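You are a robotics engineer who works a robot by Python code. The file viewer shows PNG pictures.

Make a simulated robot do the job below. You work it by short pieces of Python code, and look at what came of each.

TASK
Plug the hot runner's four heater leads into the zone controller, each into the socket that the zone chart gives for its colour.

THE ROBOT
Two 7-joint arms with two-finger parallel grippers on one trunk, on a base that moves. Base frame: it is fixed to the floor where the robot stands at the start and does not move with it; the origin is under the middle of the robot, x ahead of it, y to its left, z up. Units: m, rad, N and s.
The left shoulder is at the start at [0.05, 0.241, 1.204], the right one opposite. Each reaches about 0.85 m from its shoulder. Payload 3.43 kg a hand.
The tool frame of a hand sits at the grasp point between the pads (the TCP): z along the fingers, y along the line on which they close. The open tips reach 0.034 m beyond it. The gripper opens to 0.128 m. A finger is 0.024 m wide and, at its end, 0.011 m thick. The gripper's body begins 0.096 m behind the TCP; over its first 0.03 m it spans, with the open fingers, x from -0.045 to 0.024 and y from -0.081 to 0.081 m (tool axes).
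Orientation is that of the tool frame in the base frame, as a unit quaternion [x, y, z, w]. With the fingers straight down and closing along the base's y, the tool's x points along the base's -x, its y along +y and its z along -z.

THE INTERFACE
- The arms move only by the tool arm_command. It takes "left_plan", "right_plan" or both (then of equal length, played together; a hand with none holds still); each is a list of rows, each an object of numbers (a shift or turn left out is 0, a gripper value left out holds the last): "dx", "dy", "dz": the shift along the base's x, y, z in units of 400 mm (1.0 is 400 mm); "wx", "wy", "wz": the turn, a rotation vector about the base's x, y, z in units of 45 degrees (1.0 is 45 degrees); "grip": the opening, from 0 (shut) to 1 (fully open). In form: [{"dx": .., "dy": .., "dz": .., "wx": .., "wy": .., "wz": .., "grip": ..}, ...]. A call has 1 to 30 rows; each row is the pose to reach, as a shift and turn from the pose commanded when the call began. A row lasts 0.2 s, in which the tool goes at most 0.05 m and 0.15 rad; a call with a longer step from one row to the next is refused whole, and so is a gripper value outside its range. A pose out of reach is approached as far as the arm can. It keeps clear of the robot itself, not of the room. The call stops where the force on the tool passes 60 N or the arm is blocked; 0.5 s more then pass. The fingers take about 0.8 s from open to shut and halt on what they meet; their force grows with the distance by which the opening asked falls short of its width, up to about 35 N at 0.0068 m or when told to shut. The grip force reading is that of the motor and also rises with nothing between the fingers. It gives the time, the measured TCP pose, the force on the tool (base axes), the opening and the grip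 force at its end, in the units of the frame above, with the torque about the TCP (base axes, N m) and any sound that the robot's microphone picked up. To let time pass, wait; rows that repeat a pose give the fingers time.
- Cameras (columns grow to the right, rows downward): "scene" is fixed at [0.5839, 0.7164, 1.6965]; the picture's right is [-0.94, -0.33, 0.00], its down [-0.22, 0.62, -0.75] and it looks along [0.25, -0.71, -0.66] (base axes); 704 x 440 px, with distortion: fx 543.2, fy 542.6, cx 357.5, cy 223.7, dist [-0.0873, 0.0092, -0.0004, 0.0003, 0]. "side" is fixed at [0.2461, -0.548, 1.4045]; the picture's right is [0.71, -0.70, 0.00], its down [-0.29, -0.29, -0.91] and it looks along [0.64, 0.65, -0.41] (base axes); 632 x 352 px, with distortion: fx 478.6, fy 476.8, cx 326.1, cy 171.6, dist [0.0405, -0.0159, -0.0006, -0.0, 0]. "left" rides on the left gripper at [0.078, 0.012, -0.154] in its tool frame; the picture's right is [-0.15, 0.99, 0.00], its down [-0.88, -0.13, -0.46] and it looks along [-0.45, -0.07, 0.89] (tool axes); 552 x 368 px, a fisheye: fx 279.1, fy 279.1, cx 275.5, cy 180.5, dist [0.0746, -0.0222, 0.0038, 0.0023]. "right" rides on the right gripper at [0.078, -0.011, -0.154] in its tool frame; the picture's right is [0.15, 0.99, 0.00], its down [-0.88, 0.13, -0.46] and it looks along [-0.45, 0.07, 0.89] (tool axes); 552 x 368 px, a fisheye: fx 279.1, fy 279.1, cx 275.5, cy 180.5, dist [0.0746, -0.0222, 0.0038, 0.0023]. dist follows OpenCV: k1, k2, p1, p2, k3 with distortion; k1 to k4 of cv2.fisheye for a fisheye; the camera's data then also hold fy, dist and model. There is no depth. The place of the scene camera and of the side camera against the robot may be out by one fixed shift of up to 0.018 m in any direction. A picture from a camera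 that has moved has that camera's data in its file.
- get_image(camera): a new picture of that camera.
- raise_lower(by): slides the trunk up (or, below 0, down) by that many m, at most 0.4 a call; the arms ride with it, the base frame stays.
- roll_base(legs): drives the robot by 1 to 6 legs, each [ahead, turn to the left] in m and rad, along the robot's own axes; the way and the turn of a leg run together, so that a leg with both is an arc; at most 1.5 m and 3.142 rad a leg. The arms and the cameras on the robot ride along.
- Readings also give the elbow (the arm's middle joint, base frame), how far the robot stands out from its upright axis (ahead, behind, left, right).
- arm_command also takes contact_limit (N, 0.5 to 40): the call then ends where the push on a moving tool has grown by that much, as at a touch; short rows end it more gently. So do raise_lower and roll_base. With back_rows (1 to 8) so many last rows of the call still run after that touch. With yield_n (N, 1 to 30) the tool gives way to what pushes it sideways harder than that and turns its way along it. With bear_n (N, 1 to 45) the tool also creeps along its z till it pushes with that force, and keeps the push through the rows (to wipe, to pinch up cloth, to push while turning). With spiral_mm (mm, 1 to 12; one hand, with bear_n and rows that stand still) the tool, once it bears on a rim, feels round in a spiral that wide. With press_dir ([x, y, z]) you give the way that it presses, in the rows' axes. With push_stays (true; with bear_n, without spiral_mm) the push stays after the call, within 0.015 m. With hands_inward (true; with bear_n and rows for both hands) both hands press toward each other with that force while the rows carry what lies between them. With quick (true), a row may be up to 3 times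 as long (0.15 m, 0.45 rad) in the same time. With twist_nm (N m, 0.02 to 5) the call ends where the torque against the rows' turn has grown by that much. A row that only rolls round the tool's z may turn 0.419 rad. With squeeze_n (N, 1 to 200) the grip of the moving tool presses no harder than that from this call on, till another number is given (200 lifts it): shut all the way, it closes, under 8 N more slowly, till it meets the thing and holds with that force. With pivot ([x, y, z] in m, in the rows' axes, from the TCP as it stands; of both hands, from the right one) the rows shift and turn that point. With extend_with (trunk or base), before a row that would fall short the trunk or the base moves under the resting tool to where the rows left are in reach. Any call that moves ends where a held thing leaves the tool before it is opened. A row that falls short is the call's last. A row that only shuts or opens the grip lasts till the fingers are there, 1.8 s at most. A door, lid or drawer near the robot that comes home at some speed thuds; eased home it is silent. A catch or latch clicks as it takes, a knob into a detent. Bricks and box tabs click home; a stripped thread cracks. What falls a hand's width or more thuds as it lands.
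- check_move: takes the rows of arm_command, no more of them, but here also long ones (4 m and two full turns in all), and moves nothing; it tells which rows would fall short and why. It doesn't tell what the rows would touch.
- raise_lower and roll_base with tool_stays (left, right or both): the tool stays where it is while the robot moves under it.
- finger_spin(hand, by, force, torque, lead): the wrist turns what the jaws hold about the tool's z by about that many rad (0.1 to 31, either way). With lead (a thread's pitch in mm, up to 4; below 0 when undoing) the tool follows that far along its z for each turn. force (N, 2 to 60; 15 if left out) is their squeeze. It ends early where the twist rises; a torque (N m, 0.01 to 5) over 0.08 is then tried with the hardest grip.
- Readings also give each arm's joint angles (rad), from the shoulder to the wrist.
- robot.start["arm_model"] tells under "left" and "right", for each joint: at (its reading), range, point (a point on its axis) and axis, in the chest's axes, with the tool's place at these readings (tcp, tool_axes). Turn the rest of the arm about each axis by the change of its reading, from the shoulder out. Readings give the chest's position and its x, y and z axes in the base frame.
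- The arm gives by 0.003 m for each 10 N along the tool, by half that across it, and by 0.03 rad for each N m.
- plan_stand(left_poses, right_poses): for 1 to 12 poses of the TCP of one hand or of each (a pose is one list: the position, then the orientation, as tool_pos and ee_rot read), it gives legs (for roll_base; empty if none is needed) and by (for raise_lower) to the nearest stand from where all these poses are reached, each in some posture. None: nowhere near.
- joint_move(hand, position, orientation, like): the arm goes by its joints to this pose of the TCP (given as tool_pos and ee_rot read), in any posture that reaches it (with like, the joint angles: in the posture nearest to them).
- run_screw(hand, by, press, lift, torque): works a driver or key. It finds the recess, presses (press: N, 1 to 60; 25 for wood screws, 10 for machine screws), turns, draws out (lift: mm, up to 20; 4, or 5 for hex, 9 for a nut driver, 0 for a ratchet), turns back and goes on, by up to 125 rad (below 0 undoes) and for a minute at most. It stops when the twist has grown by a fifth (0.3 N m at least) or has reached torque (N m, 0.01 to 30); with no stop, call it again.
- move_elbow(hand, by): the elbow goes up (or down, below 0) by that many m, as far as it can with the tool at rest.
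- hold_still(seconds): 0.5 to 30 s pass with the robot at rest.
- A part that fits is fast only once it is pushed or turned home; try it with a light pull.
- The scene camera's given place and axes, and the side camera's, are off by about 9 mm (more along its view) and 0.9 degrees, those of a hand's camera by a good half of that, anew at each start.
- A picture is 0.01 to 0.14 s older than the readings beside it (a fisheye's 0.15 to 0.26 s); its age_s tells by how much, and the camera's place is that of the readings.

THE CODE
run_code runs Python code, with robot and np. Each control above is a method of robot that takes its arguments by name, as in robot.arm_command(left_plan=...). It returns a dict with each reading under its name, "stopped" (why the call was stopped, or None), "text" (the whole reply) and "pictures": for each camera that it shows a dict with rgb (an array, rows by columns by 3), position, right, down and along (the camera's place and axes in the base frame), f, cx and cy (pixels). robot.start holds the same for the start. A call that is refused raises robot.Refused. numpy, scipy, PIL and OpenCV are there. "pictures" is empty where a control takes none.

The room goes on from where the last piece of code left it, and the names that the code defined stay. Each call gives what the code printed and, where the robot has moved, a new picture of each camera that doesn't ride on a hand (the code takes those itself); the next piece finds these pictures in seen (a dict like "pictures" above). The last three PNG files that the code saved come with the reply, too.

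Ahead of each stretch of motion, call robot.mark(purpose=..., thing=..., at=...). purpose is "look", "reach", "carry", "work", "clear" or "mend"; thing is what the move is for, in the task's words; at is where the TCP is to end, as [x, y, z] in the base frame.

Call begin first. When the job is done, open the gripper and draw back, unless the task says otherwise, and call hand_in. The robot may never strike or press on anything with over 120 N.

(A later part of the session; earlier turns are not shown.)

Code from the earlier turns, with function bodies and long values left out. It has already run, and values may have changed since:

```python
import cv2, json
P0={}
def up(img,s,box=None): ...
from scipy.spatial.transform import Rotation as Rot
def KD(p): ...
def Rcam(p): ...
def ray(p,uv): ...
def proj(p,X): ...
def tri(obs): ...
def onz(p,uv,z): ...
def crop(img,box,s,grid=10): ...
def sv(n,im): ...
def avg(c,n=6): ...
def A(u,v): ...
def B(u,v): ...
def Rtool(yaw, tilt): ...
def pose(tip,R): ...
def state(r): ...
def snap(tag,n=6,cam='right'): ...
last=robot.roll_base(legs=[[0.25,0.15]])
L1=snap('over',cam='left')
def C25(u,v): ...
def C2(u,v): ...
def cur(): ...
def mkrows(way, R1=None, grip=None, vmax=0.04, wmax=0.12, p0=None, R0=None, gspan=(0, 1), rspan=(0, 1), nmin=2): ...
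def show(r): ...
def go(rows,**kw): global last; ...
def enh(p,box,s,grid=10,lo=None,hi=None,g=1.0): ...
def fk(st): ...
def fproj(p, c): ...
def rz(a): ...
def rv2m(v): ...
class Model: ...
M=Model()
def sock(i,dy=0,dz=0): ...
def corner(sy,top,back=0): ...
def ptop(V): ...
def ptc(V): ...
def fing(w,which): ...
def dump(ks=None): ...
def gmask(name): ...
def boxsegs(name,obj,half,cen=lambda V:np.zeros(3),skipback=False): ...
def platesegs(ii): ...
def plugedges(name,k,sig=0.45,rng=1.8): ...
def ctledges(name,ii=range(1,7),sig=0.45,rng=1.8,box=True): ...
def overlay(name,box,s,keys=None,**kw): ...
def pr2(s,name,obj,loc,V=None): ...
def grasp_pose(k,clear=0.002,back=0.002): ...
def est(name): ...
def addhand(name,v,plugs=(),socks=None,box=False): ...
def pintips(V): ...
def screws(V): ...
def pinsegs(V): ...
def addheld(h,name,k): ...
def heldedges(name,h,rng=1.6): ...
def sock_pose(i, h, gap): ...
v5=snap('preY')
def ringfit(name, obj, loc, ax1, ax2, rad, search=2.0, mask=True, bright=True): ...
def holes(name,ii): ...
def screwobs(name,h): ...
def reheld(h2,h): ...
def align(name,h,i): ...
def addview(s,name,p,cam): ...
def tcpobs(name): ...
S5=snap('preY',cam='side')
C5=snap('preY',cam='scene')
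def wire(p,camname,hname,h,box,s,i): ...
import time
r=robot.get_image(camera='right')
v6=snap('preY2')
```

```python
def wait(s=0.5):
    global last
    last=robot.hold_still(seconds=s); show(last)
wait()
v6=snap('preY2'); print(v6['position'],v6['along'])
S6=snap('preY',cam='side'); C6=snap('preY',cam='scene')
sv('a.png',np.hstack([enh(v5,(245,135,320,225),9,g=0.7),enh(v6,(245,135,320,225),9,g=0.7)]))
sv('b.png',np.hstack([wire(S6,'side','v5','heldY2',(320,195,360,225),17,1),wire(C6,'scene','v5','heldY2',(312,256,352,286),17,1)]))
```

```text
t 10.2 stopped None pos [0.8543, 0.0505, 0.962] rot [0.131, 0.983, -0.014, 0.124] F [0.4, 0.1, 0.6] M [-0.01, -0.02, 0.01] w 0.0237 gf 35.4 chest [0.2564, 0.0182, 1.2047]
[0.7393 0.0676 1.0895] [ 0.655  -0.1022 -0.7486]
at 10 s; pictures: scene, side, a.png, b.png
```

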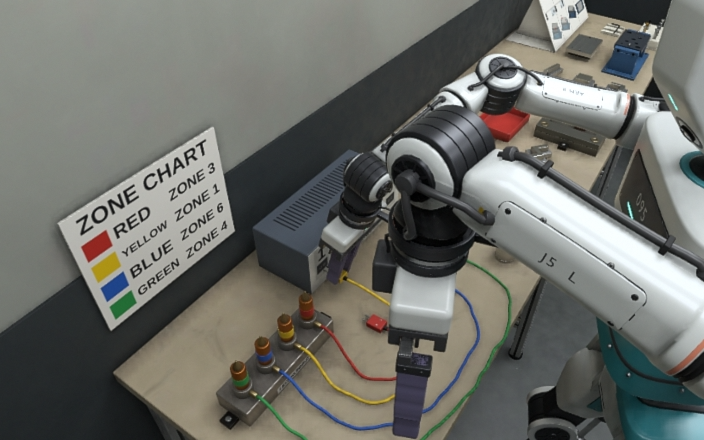

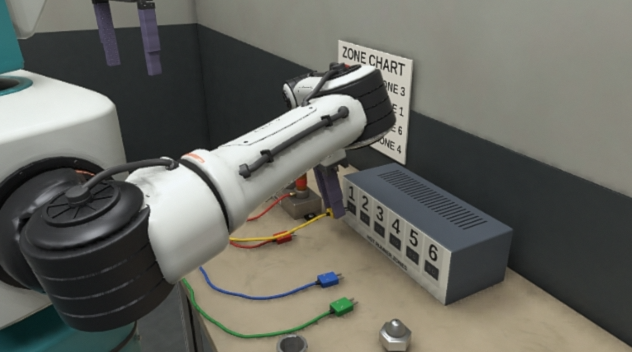

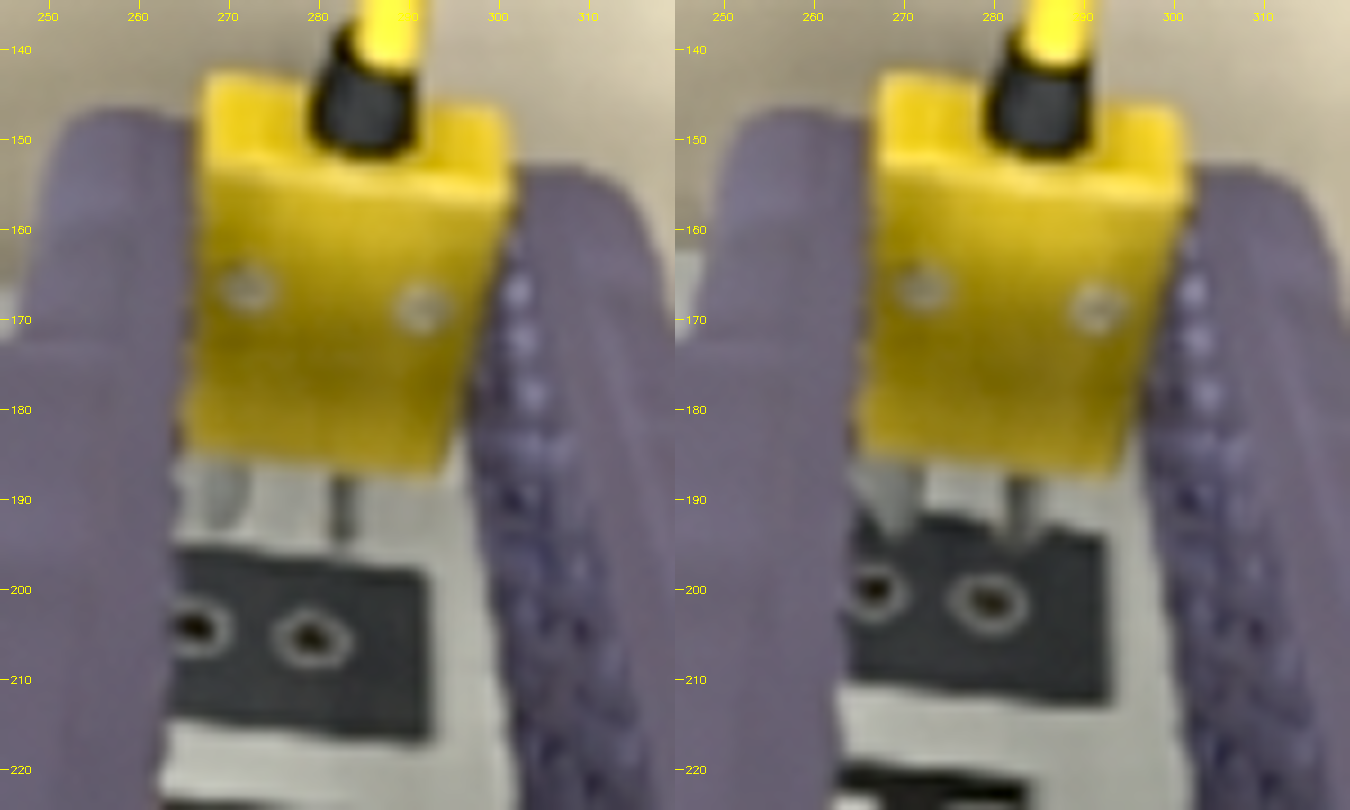

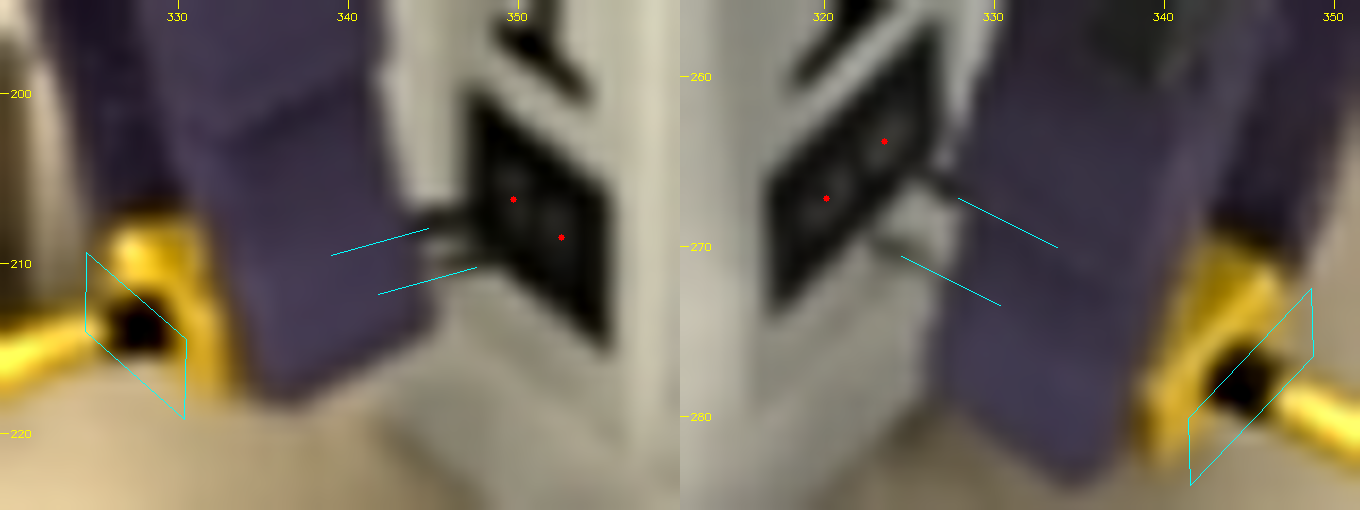

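```python
for nme in('v2','v3','v5'):
    M.prior['n_'+nme]=(np.zeros(6),np.array([.004]*3+[.007]*3)); M.extra.pop('tcp'+nme)
def tight(name): M.prior['n_'+name]=(np.zeros(6),np.array([.001]*3+[.003]*3))
addhand('v6',v6,('red','blu','grn'),range(1,7),box=True)
for nme in('v0','v6'): tight(nme)
holes('v6',range(1,7)); M.pts('h v6 1R','v6','ctl',sock(1,-1),(266.7,200.1),0.3)
M.pts('p v6','v6','heldY2',pintips,[(269.2,193.6),(282.4,195.2)],0.7)
screwobs('v6','heldY2')
for it in range(2):
    heldedges('v6','heldY2'); ctledges('v6',rng=1.5); M.solve(iters=3)
dump(['zt','ctl','pd','pp','sk','po','m_right','heldY','heldY2','n_v6']); M.report('v6'); align('v6','heldY2',1)
for nme in('v0','v1','v2','v3','v4','v5','v6'):
    o,R=est(nme); st=M.views[nme]['st']; print(nme,'est-read',(o-st['right_tool_pos'])*1000,(R*Rot.from_quat(st['right_ee_rot']).inv()).as_rotvec())
sv('b.png',np.hstack([wire(S6,'side','v6','heldY2',(320,195,360,225),17,1),wire(C6,'scene','v6','heldY2',(312,256,352,286),17,1)]))
```

```text
zt [0.8804] [0.0014]
ctl [ 0.867  -0.0834 -0.2585] [0.0011 0.0008 0.0023]
pd [0.031  0.0241 0.0112] [0.0001 0.0001 0.0001]
pp [ 0.0142 -0.0032  0.0069] [0.0003 0.0001 0.0001]
sk [0.0501 0.0479 0.0171 0.0116 0.0055 0.0014] [0.0002 0.0002 0.0001 0.0001 0.0001 0.0002]
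po [0.0003] [0.0001]
m_right [-0.0041 -0.0026 -0.0032  0.0008  0.0025  0.0039] [0.0007 0.0007 0.0015 0.0026 0.0028 0.0019]
heldY [-0.0012 -0.0003  0.0345  0.0025 -0.0059  0.0094] [0.0006 0.0002 0.0013 0.0059 0.0062 0.0057]
heldY2 [-0.0014  0.0003  0.0345  0.0072  0.0009  0.0149] [0.0006 0.0002 0.0013 0.0069 0.008  0.0053]
n_v6 [ 0.0009 -0.      0.0001  0.0019  0.0022 -0.0017] [0.0007 0.0007 0.0006 0.0016 0.0017 0.0015]
e v6 red 28 med 0.34 rms 0.50 | e v6 blu 29 med 0.13 rms 0.32 | e v6 grn 12 med 0.19 rms 0.49 | e v6 box 31 med 0.20 rms 0.26 | e v6 plates 89 med 0.11 rms 0.18 | h v6 1L 2 med 0.03 rms 0.04 | h v6 2R 2 med 0.09 rms 0.10 | h v6 3R 2 med 0.12 rms 0.12 | h v6 3L 2 med 0.02 rms 0.02 | h v6 4R 2 med 0.06 rms 0.08 | h v6 4L 2 med 0.06 rms 0.08 | h v6 5R 2 med 0.10 rms 0.10 | h v6 5L 2 med 0.14 rms 0.15 | h v6 6L 2 med 0.05 rms 0.06 | h v6 1R 2 med 0.29 rms 0.39 | p v6 4 med 0.34 rms 0.44 | s v6 heldY20 2 med 0.26 rms 0.27 | s v6 heldY21 2 med 0.16 rms 0.16 | e v6 heldY2 40 med 0.31 rms 0.70 | 
pin tips minus holes (in, left, up) mm [[-6.92, 2.01, -1.17], [-7.03, 2.01, -1.01]] plug rot vs socket [0.0148 0.0113 0.0101]
v0 est-read [ 1.2232 -0.1636  0.3132] [ 0.0009 -0.0018  0.0007]
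v1 est-read [ 1.0654 -0.161   0.2931] [ 0.0016 -0.0028 -0.001 ]
v2 est-read [ 0.2461 -0.406   1.7676] [ 0.0006  0.0014 -0.0016]
v3 est-read [-1.1881  0.46   -0.3089] [-0.0003  0.0047  0.0019]
v4 est-read [-1.4673 -0.3254  0.0738] [-0.0029  0.0007  0.0029]
v5 est-read [-5.8779  1.2816 -1.7662] [ 0.0016  0.0005 -0.0006]
v6 est-read [-1.3228  0.6731 -1.456 ] [ 0.0021 -0.0016  0.0011]
at 10 s; pictures: b.png
```

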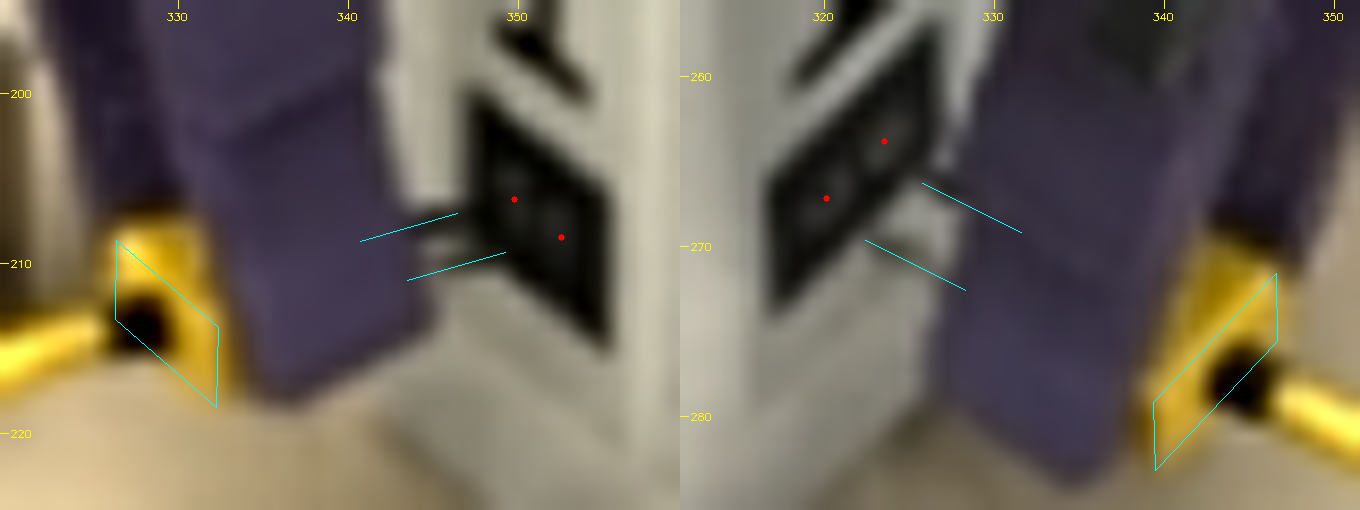

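```python
def row(d,w=(0,0,0),grip=None):
    d=np.array(d)/0.4; w=np.array(w)/(np.pi/4)
    r=dict(dx=float(d[0]),dy=float(d[1]),dz=float(d[2]),wx=float(w[0]),wy=float(w[1]),wz=float(w[2]))
    if grip is not None: r['grip']=float(grip)
    return r
def insert_rows(name,h,i,over=0.003,dz=0.0,step=0.0015,rotgain=0.8):
    V=M.v; o,R=est(name); p0_,Rs,nn=sock_pose(i,h,0.0)
    w=(Rs*R.inv()).as_rotvec()*rotgain; R1=Rot.from_rotvec(w)*R
    tipw=M.world(h,pintips,name,V).mean(0); tl=R.inv().apply(tipw-o)
    S=M.world('ctl',sock(i),None,V)[0]+[0,0,dz]
    d=S-R1.apply(tl)-o; gap=d@nn; lat=d-gap*nn
    L=V['pp'][0]; rows=[row(lat*0.6+nn*gap*0.2,w*0.6),row(lat+nn*gap*0.45,w)]
    s=gap*0.45
    while s<gap+L+over-1e-6:
        s=min(s+step,gap+L+over); rows.append(row(lat+nn*s,w))
    print('gap',gap,'lat',lat,'w',w,len(rows)); return rows,nn,o+lat+nn*(gap+L),gap
rows,nn,pend,gap=insert_rows('v6','heldY2',1,dz=-0.0003)
pstart=cur()[0]
robot.mark(purpose='work',thing='yellow heater lead plug into socket 1',at=list(pend))
go(rows,contact_limit=14)
print('went',(cur()[0]-pstart)@rz(M.v['ctl'][2])*1000,'F',np.array(last['right_wrist_force'])@rz(M.v['ctl'][2]))
v7=snap('inY'); sv('a.png',enh(v7,(220,130,350,235),9,g=0.7))
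```

```text
gap 0.006668658403074329 lat [-0.0003 -0.0013  0.0004] w [-0.0137 -0.0057 -0.0081] 16
t 13.7 stopped None pos [0.8698, 0.0463, 0.9626] rot [0.133, 0.983, -0.02, 0.125] F [-11.1, 2.3, 2.9] M [0.13, 0.25, -0.04] w 0.0237 gf 34.9 chest [0.2548, 0.019, 1.2031]
  > right joints allow a turn about the tool's z of: [1.571, -4.363]
went [16.0587 -0.0975  0.6   ] F [-11.3191  -0.6144   2.9   ]
at 14 s; pictures: scene, side, a.png
```

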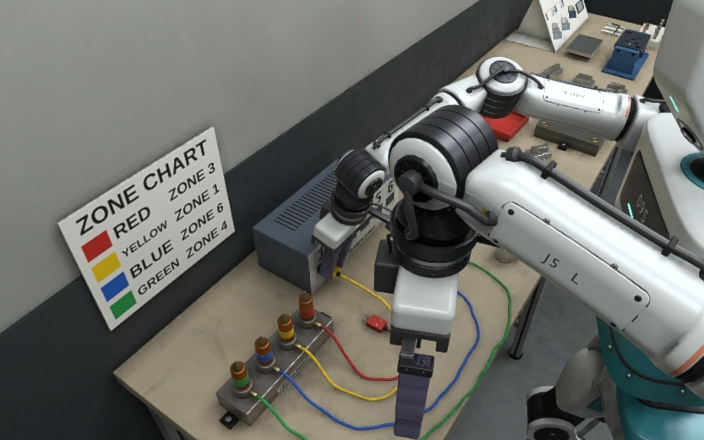

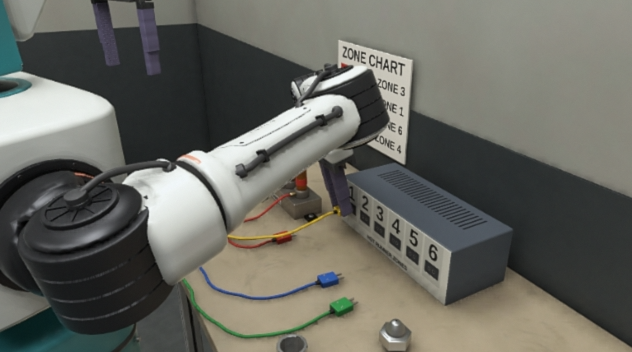

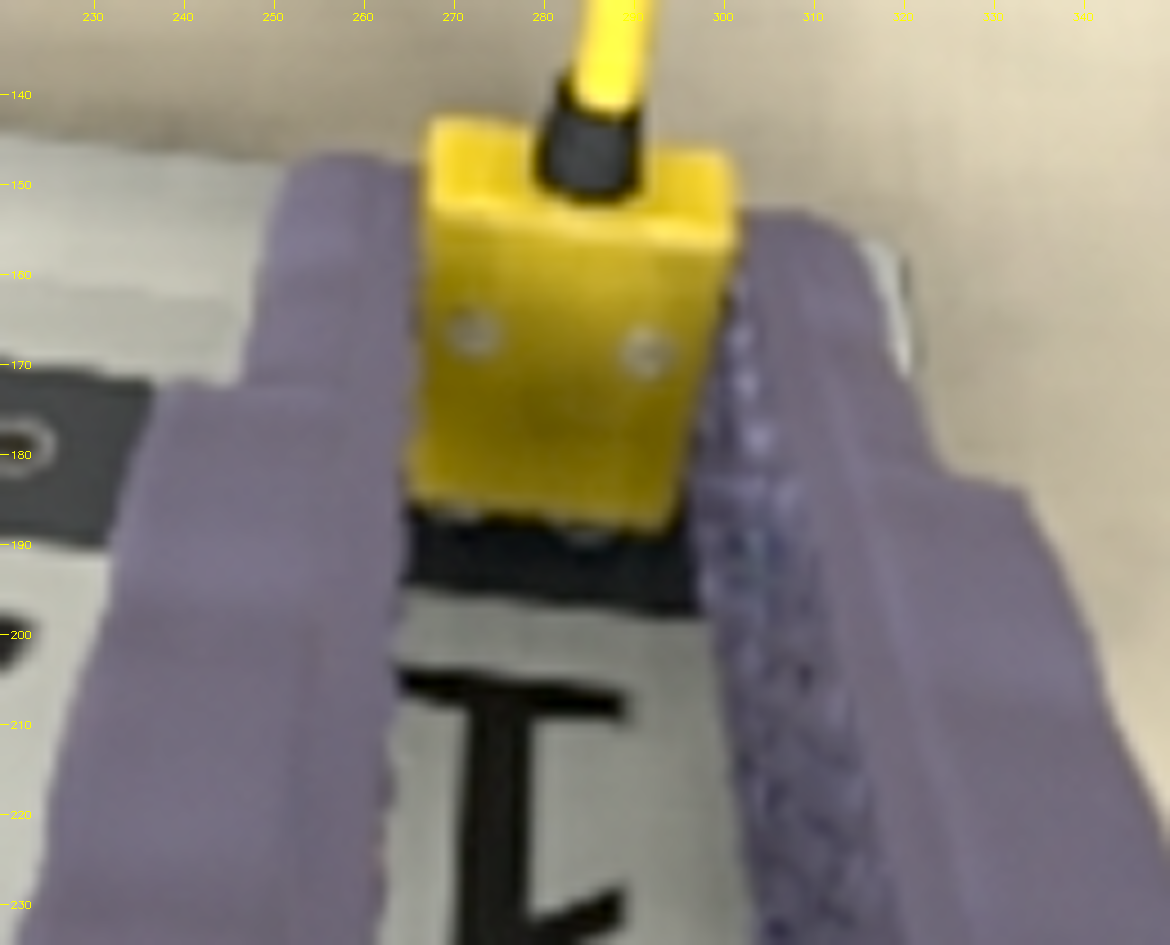

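```python
def relfit(name,v,h,hprev,i,socks=range(1,7),plugs=(),init=None):
    M.addview(name,v,'right'); gmask(name); M.prior['n_'+name]=(np.zeros(6),np.array([.003]*3+[.006]*3))
    if hprev: reheld(h,hprev)
    socks=list(socks)
    for it,rng in enumerate((3.5,2.0,1.5)):
        for k in plugs: plugedges(name,k,rng=rng)
        ctledges(name,socks,rng=rng); M.solve(free=['n_'+name],iters=3)
    holes(name,socks); screwobs(name,h)
    for it in range(2):
        heldedges(name,h); M.solve(free=['n_'+name,h],iters=3)
    print(M.v['n_'+name],M.v[h]); align(name,h,i)
relfit('v7',v7,'heldY3','heldY2',1,socks=range(2,7)); M.report('v7')
S7=snap('inY',cam='side'); C7=snap('inY',cam='scene')
sv('b.png',np.hstack([wire(S7,'side','v7','heldY3',(325,195,365,225),17,1),wire(C7,'scene','v7','heldY3',(308,254,348,284),17,1)]))
```

```text
[-0.0014  0.0003 -0.0009  0.0016 -0.0016  0.0016] [-0.0016  0.0002  0.0345  0.0091 -0.0027  0.0168]
pin tips minus holes (in, left, up) mm [[9.32, 0.56, 0.28], [9.22, 0.56, 0.35]] plug rot vs socket [0.0068 0.0041 0.0091]
e v7 box 30 med 0.17 rms 0.23 | e v7 plates 81 med 0.11 rms 0.18 | h v7 2R 2 med 0.06 rms 0.07 | h v7 2L 2 med 0.03 rms 0.03 | h v7 3R 2 med 0.07 rms 0.07 | h v7 3L 2 med 0.08 rms 0.11 | h v7 4R 2 med 0.08 rms 0.08 | h v7 4L 2 med 0.09 rms 0.12 | h v7 5R 2 med 0.09 rms 0.09 | h v7 5L 2 med 0.09 rms 0.09 | h v7 6R 2 med 0.10 rms 0.13 | s v7 heldY30 2 med 0.24 rms 0.27 | s v7 heldY31 2 med 0.25 rms 0.28 | e v7 heldY3 42 med 0.35 rms 0.76 |
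at 14 s; pictures: b.png
```

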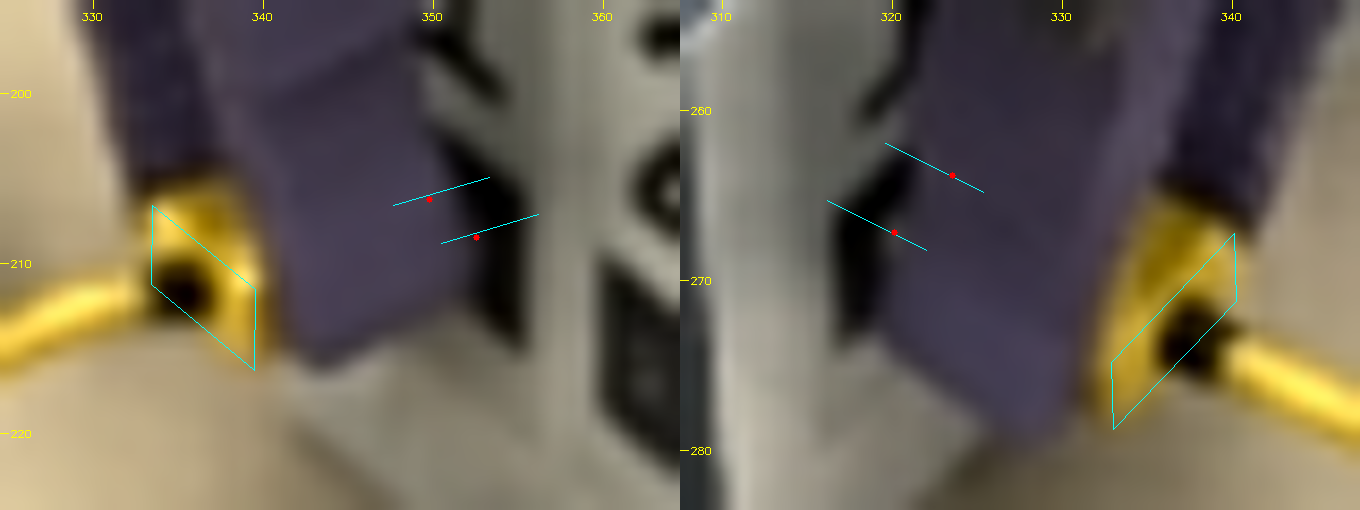

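```python
def rel():
    Rc=rz(M.v['ctl'][2]); print('went (in,left,up) mm',(cur()[0]-pstart)@Rc*1000,'F',np.array(last['right_wrist_force'])@Rc,'M',np.array(last['right_moment'])@Rc)
robot.mark(purpose='work',thing='yellow heater lead plug into socket 1',at=list(pend))
go([row(nn*0.002*k) for k in range(1,9)],contact_limit=16); rel()
v8=snap('homeY'); sv('a.png',enh(v8,(220,130,350,235),9,g=0.7))
relfit('v8',v8,'heldY4','heldY3',1,socks=range(2,7))
```

```text
t 15.6 stopped stopped in row 7 (right hand): the force on the tool changed by as much as was asked; the commanded pose now lies on the row's line, as far along as the tool got pos [0.874, 0.0461, 0.9623] rot [0.129, 0.984, -0.022, 0.121] F [-6.3, 1.4, 4.7] M [0.11, -0.04, -0.03] w 0.0237 gf 34.7 chest [0.2532, 0.0181, 1.2027]
  > right joints allow a turn about the tool's z of: [1.571, -4.363]
  > heard: snap
  > stopped in row 7 (right hand): the force on the tool changed by as much as was asked; the commanded pose now lies on the row's line, as far along as the tool got
went (in,left,up) mm [20.1702  0.783   0.3   ] F [-6.4486 -0.2573  4.7   ] M [ 0.1166 -0.0105 -0.03  ]
[ 0.     -0.0009 -0.0004  0.0034  0.0008  0.0013] [-0.0016  0.0004  0.0345  0.0123 -0.0012  0.0206]
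pin tips minus holes (in, left, up) mm [[13.9, 1.15, 0.1], [13.69, 1.14, 0.15]] plug rot vs socket [0.0038 0.0139 0.0194]
at 16 s; pictures: scene, side, a.png
```

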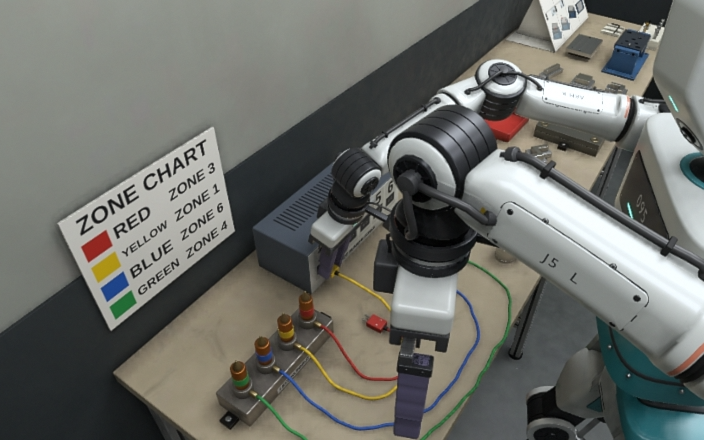

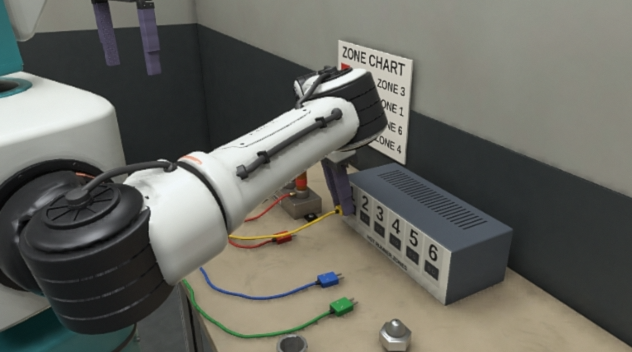

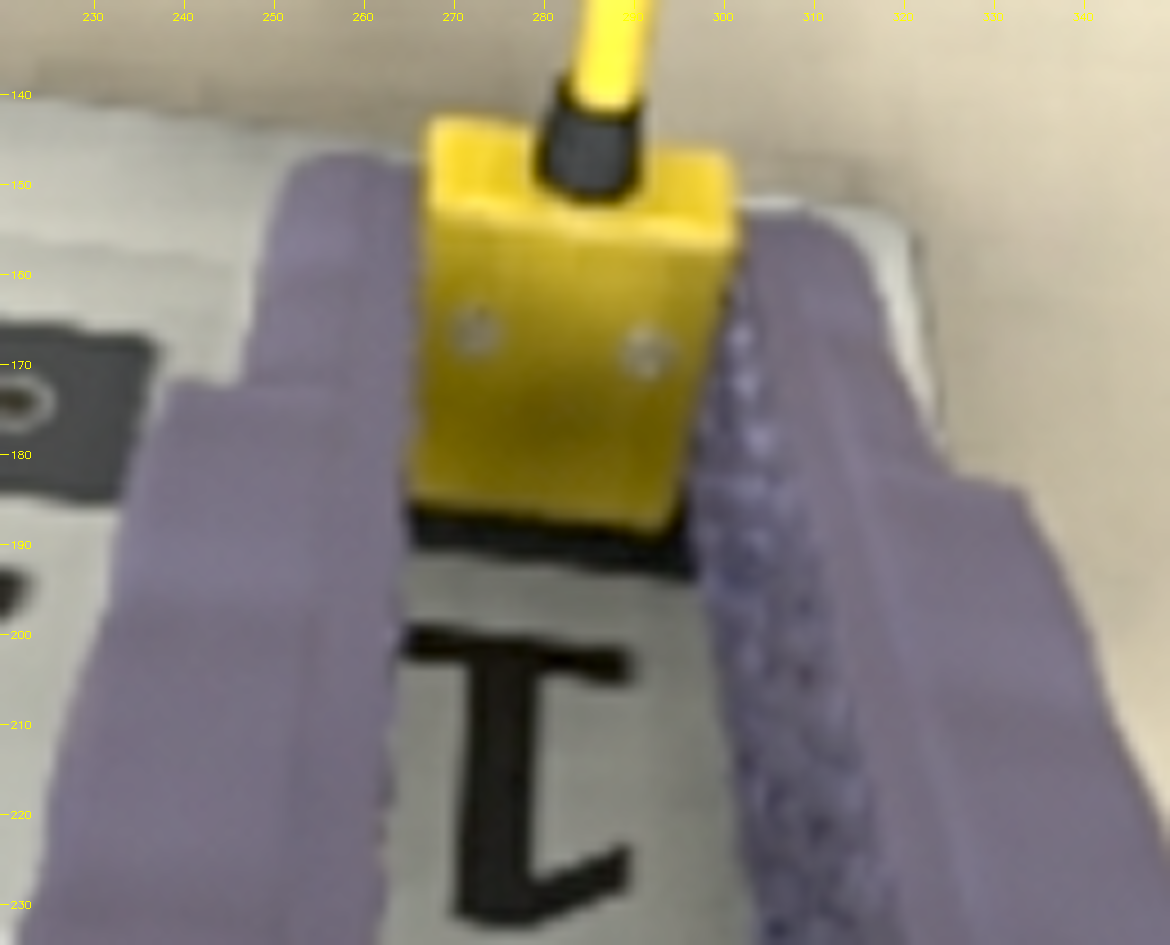

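```python
robot.mark(purpose='work',thing='yellow heater lead plug, light pull check',at=list(cur()[0]))
go([row(-nn*0.00125*k) for k in range(1,5)],contact_limit=11); rel()
v9=snap('pullY'); sv('a.png',enh(v9,(220,130,350,235),9,g=0.7))
relfit('v9',v9,'heldY5','heldY4',1,socks=range(2,7))
```

```text
t 16.6 stopped None pos [0.8722, 0.0459, 0.9614] rot [0.13, 0.982, -0.019, 0.134] F [3.7, 2.4, 1.8] M [0.13, -0.2, 0.1] w 0.0237 gf 34.8 chest [0.2558, 0.0184, 1.202]
  > right joints allow a turn about the tool's z of: [1.571, -4.363]
went (in,left,up) mm [18.4812  0.1294 -0.6   ] F [2.9634 3.2662 1.8   ] M [ 0.1768 -0.1601  0.1   ]
[-0.0001 -0.0001  0.0005  0.0018  0.0011  0.0006] [-0.0017  0.0004  0.0345  0.0151 -0.0005  0.0236]
pin tips minus holes (in, left, up) mm [[13.79, 1.35, 0.38], [13.56, 1.35, 0.52]] plug rot vs socket [ 0.0133 -0.0081  0.0208]
at 17 s; pictures: scene, side, a.png
```

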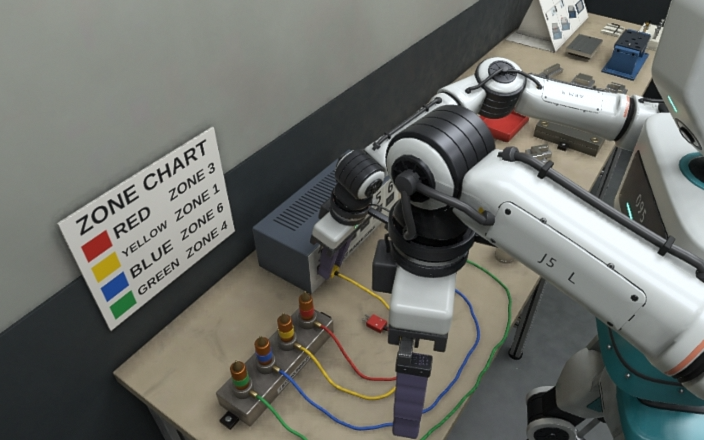

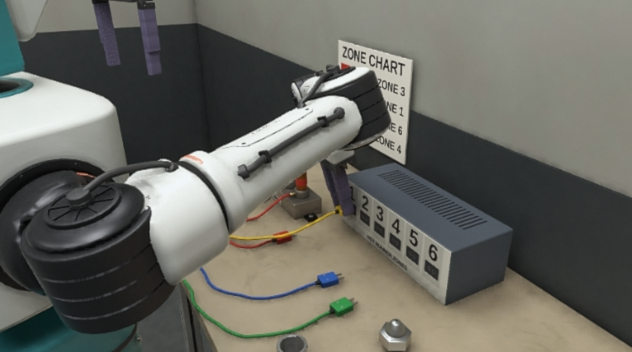

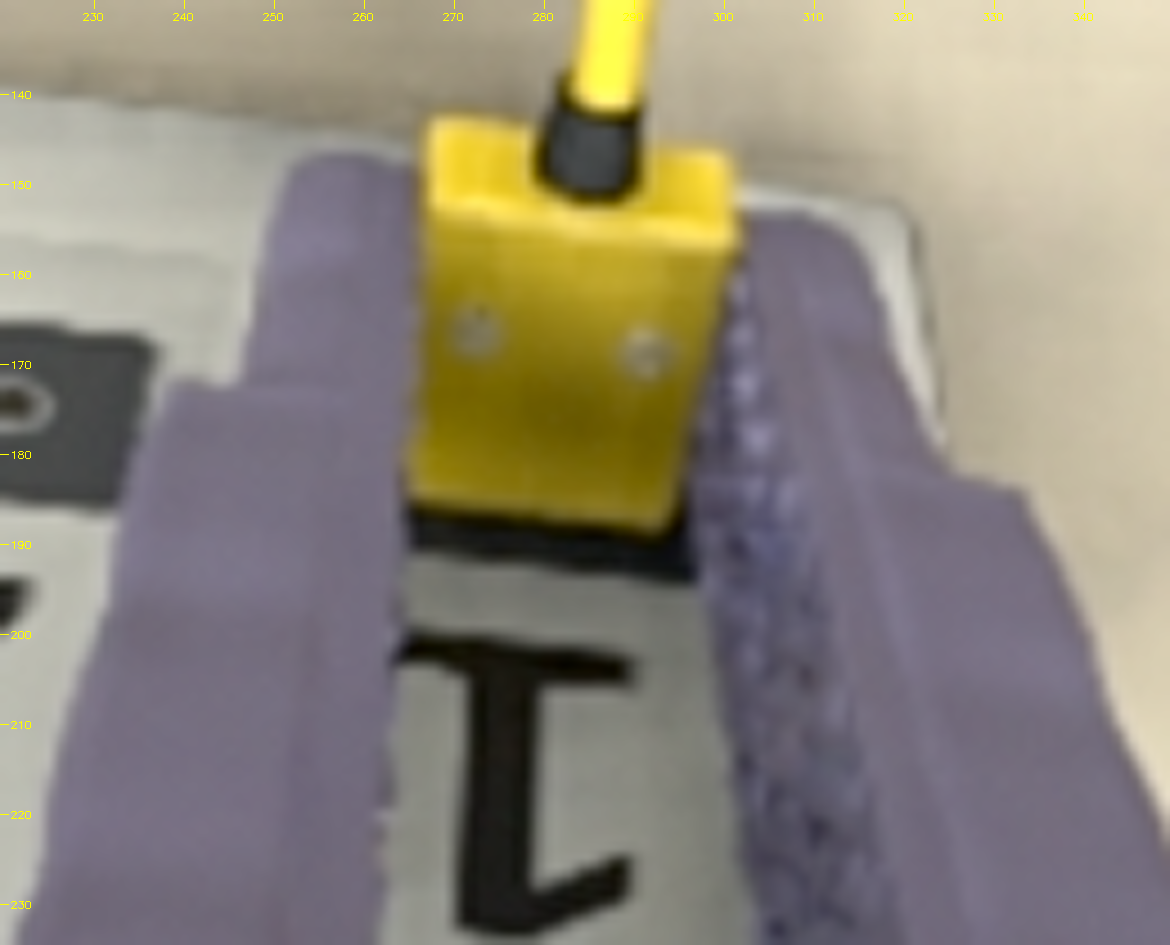

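```python
S9=snap('x',cam='side'); C9=snap('x',cam='scene'); L9=snap('x',cam='left')
def cray(name,uv):
    p=M.views[name]; o,R=M.pose(name); k=M.v['k_'+p['camname']]; c=np.array([p['cx'],p['cy']])
    uv=(np.array(uv,float).reshape(-1,2)-c-k[1:])/(1+k[0])+c
    d=np.atleast_2d(ray(p,uv))@Rcam(p)@R.T; return o,d
def colmask(img,k):
    h=cv2.cvtColor(img,cv2.COLOR_RGB2HSV).astype(int); H,S,Vv=h[...,0],h[...,1],h[...,2]
    return {'yel':(H>18)&(H<32)&(S>140)&(Vv>90),'red':((H<6)|(H>172))&(S>120)&(Vv>60),'blu':(H>100)&(H<120)&(S>130)&(Vv>60),'grn':(H>55)&(H<85)&(S>100)&(Vv>50)}[k]
def cable3d(k,vs,xs,ys,zs):
    G=np.stack(np.meshgrid(xs,ys,zs,indexing='ij'),-1).reshape(-1,3); ok=np.ones(len(G),bool)
    for nme,img in vs:
        m=colmask(img,k); uv=np.round(M.pr(nme,'w',lambda V:G)).astype(int); H_,W_=m.shape
        ins=(uv[:,0]>=0)&(uv[:,0]<W_)&(uv[:,1]>=0)&(uv[:,1]<H_); hit=np.zeros(len(G),bool); hit[ins]=m[uv[ins,1],uv[ins,0]]; ok&=hit
    return G[ok]
M.views['L9']=dict(L9,R=Rcam(L9),camname='left'); M.add('n_L9',M.v['n_L1'],[.0015]*3+[.004]*3)
G=cable3d('yel',[('side',S9['rgb']),('L9',L9['rgb'])],np.arange(0.66,0.88,0.002),np.arange(0.0,0.16,0.002),np.arange(0.88,0.94,0.002))
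x,y,a=M.v['red']; Gl=(G-[x,y,M.v['zt'][0]])@rz(a)
for s in np.arange(-0.08,0.09,0.02):
    q=Gl[abs(Gl[:,0]-s)<0.004]
    if len(q): print(round(s,3),q.mean(0),q.std(0))
sv('a.png',up(L9['rgb'],4,(0,40,300,280))); sv('b.png',up(S9['rgb'],5,(190,170,400,330))); sv('c.png',up(v9['rgb'],2))
```

```text
-0.08 [-0.0782  0.0322  0.0109] [0.0016 0.0031 0.0021]
-0.06 [-0.0601  0.0139  0.0146] [0.0023 0.0028 0.002 ]
-0.04 [-0.0398 -0.0027  0.0192] [0.0024 0.0024 0.0018]
-0.02 [-0.0211 -0.0187  0.0246] [0.002  0.0029 0.0018]
0.0 [ 0.0005 -0.0306  0.0299] [0.0023 0.0018 0.0015]
0.02 [ 0.0196 -0.0349  0.0336] [0.0025 0.0016 0.0015]
0.04 [ 0.04   -0.0336  0.0374] [0.0024 0.0016 0.0017]
0.06 [ 0.0608 -0.0333  0.0423] [0.0023 0.0013 0.0022]
0.08 [ 0.0801 -0.0327  0.0466] [0.0021 0.0018 0.0022]
at 17 s; pictures: a.png, b.png, c.png
```

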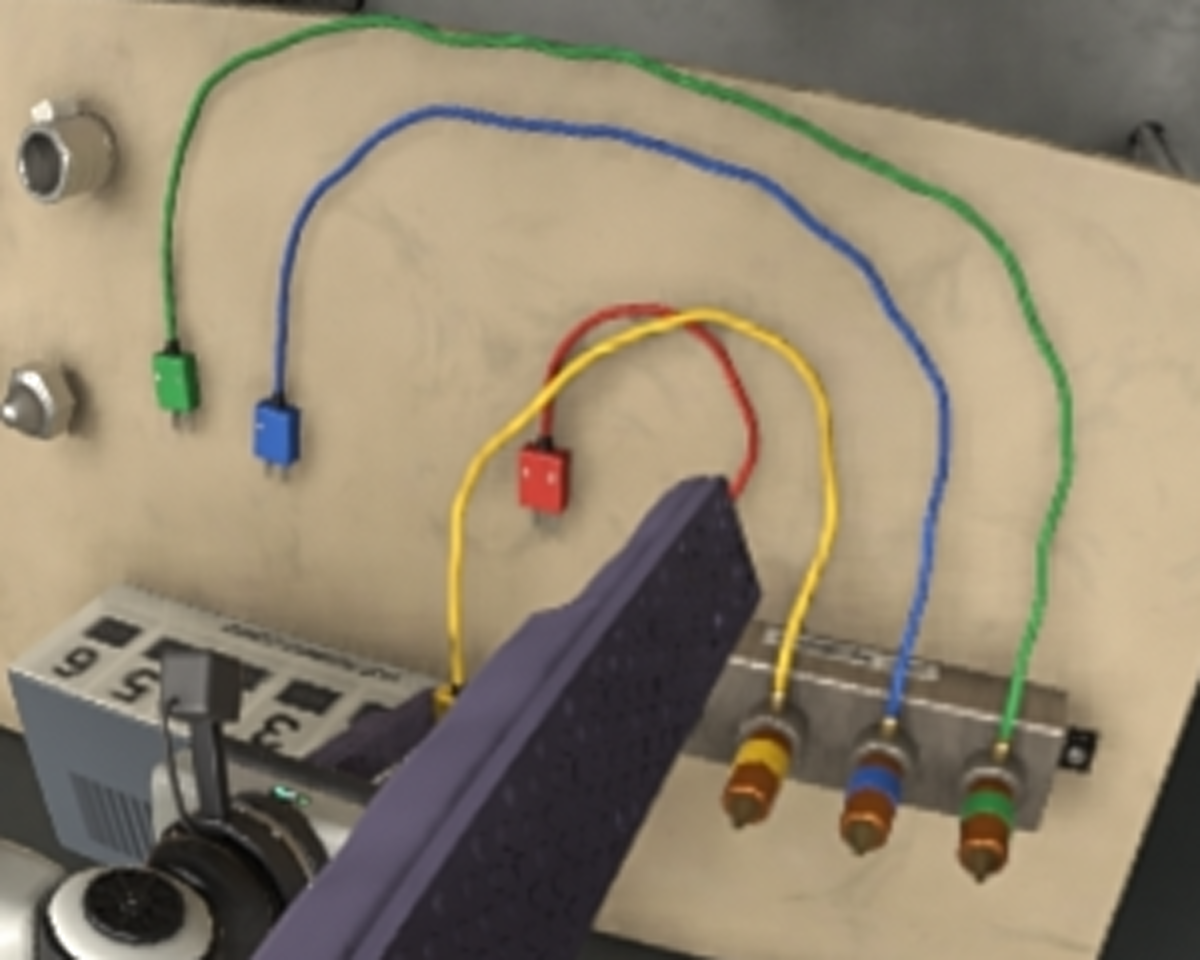

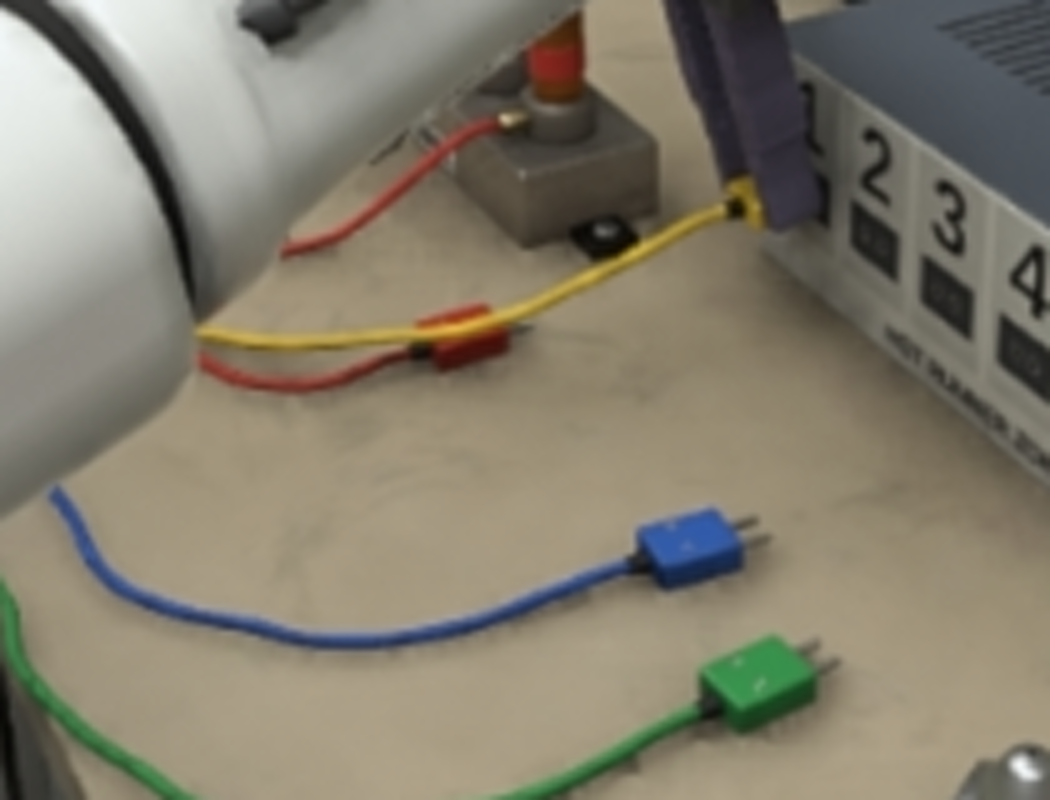

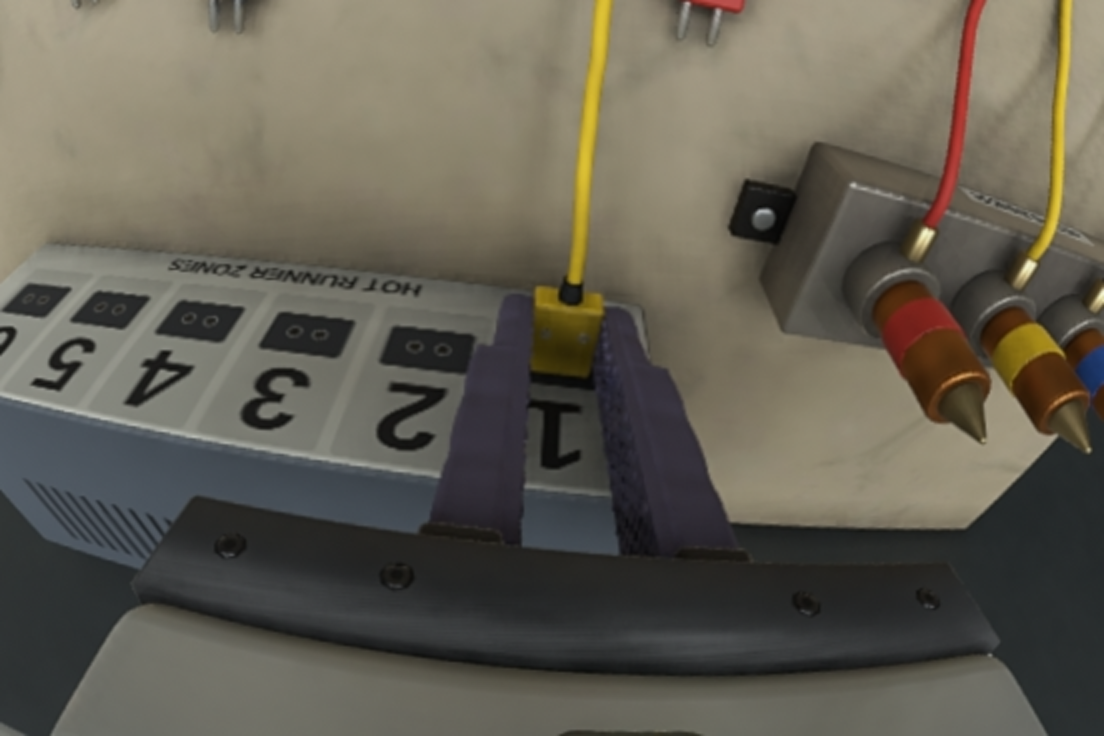

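```python
def toctl(X): c=M.v['ctl']; return (np.atleast_2d(X)-[c[0],c[1],M.v['zt'][0]])@rz(c[2])
def fromctl(X): c=M.v['ctl']; return np.array(X)@rz(c[2]).T+[c[0],c[1],M.v['zt'][0]]
def topview(name,img,z=0.003,ext=(-0.42,0.02,-0.22,0.48),s=2000):
    xs=np.arange(ext[1],ext[0],-1/s); ys=np.arange(ext[3],ext[2],-1/s); X,Y=np.meshgrid(xs,ys,indexing='ij')
    W=fromctl(np.c_[X.ravel(),Y.ravel(),np.full(X.size,z)]); uv=M.pr(name,'w',lambda V:W).reshape(X.shape+(2,)).astype(np.float32)
    im=cv2.remap(img,uv[...,0],uv[...,1],cv2.INTER_CUBIC)
    for x in np.arange(-0.4,0.01,0.05): r=int((ext[1]-x)*s); cv2.line(im,(0,r),(im.shape[1],r),(255,255,255),1); cv2.putText(im,'%.2f'%x,(2,r-2),0,0.45,(0,0,0),1)
    for y in np.arange(-0.2,0.48,0.05): c=int((ext[3]-y)*s); cv2.line(im,(c,0),(c,im.shape[0]),(255,255,255),1); cv2.putText(im,'%.2f'%y,(c+2,12),0,0.45,(0,0,0),1)
    return im
sv('a.png',topview('L9',L9['rgb'])); sv('b.png',topview('scene',C9['rgb']))
print({k:toctl(np.r_[M.v[k][:2],0.88]) for k in('red','blu','grn')})
Gc=toctl(G)
for s in np.arange(-0.24,-0.03,0.02):
    q=Gc[abs(Gc[:,0]-s)<0.004]
    if len(q): print(q.mean(0))
for nme,(a,b) in dict(red=(A(487,783),B(517,298)),yel=(A(404,866),B(474,259)),blu=(A(320,962),B(435,225)),grn=(A(228,1064),B(398,191))).items():
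    o1,d1=cray('scene',a); o2,d2=cray('side',b); t=np.linalg.lstsq(np.c_[d1[0],-d2[0]],o2-o1,rcond=None)[0]; print(nme,toctl(o1+t[0]*d1[0]))
for k in('red','yel','blu','grn'):
    m=colmask(L1['rgb'],k); 
print(toctl(np.array([onz(P0['scene'],A(*q),0.884) for q in [(750,796),(800,825),(835,865),(848,915),(830,965),(780,995),(720,998),(660,988),(615,945)]])))
```

```text
{'red': array([[-0.1493,  0.1553, -0.0004]]), 'blu': array([[-0.1378, -0.0123, -0.0004]]), 'grn': array([[-0.1538, -0.0855, -0.0004]])}
[-0.2203  0.1773  0.013 ]
[-0.2005  0.1609  0.016 ]
[-0.1804  0.1459  0.0207]
[-0.16    0.1292  0.0275]
[-0.1401  0.1223  0.0309]
[-0.1194  0.1215  0.0354]
[-0.1002  0.1225  0.0396]
[-0.0802  0.1229  0.044 ]
[-0.0601  0.1258  0.0473]
[-0.0384  0.1218  0.0545]
red [[-0.0897  0.2433  0.0497]]
yel [[-0.088   0.2993  0.0512]]
blu [[-0.0887  0.3556  0.0497]]
grn [[-0.0894  0.4127  0.0498]]
[[-0.1742  0.1516  0.0036]
 [-0.202   0.1529  0.0036]
 [-0.2266  0.1633  0.0036]
 [-0.245   0.1835  0.0036]
 [-0.2514  0.2104  0.0036]
 [-0.2412  0.2354  0.0036]
 [-0.2206  0.251   0.0036]
 [-0.1965  0.2612  0.0036]
 [-0.1681  0.254   0.0036]]
at 17 s; pictures: a.png, b.png
```

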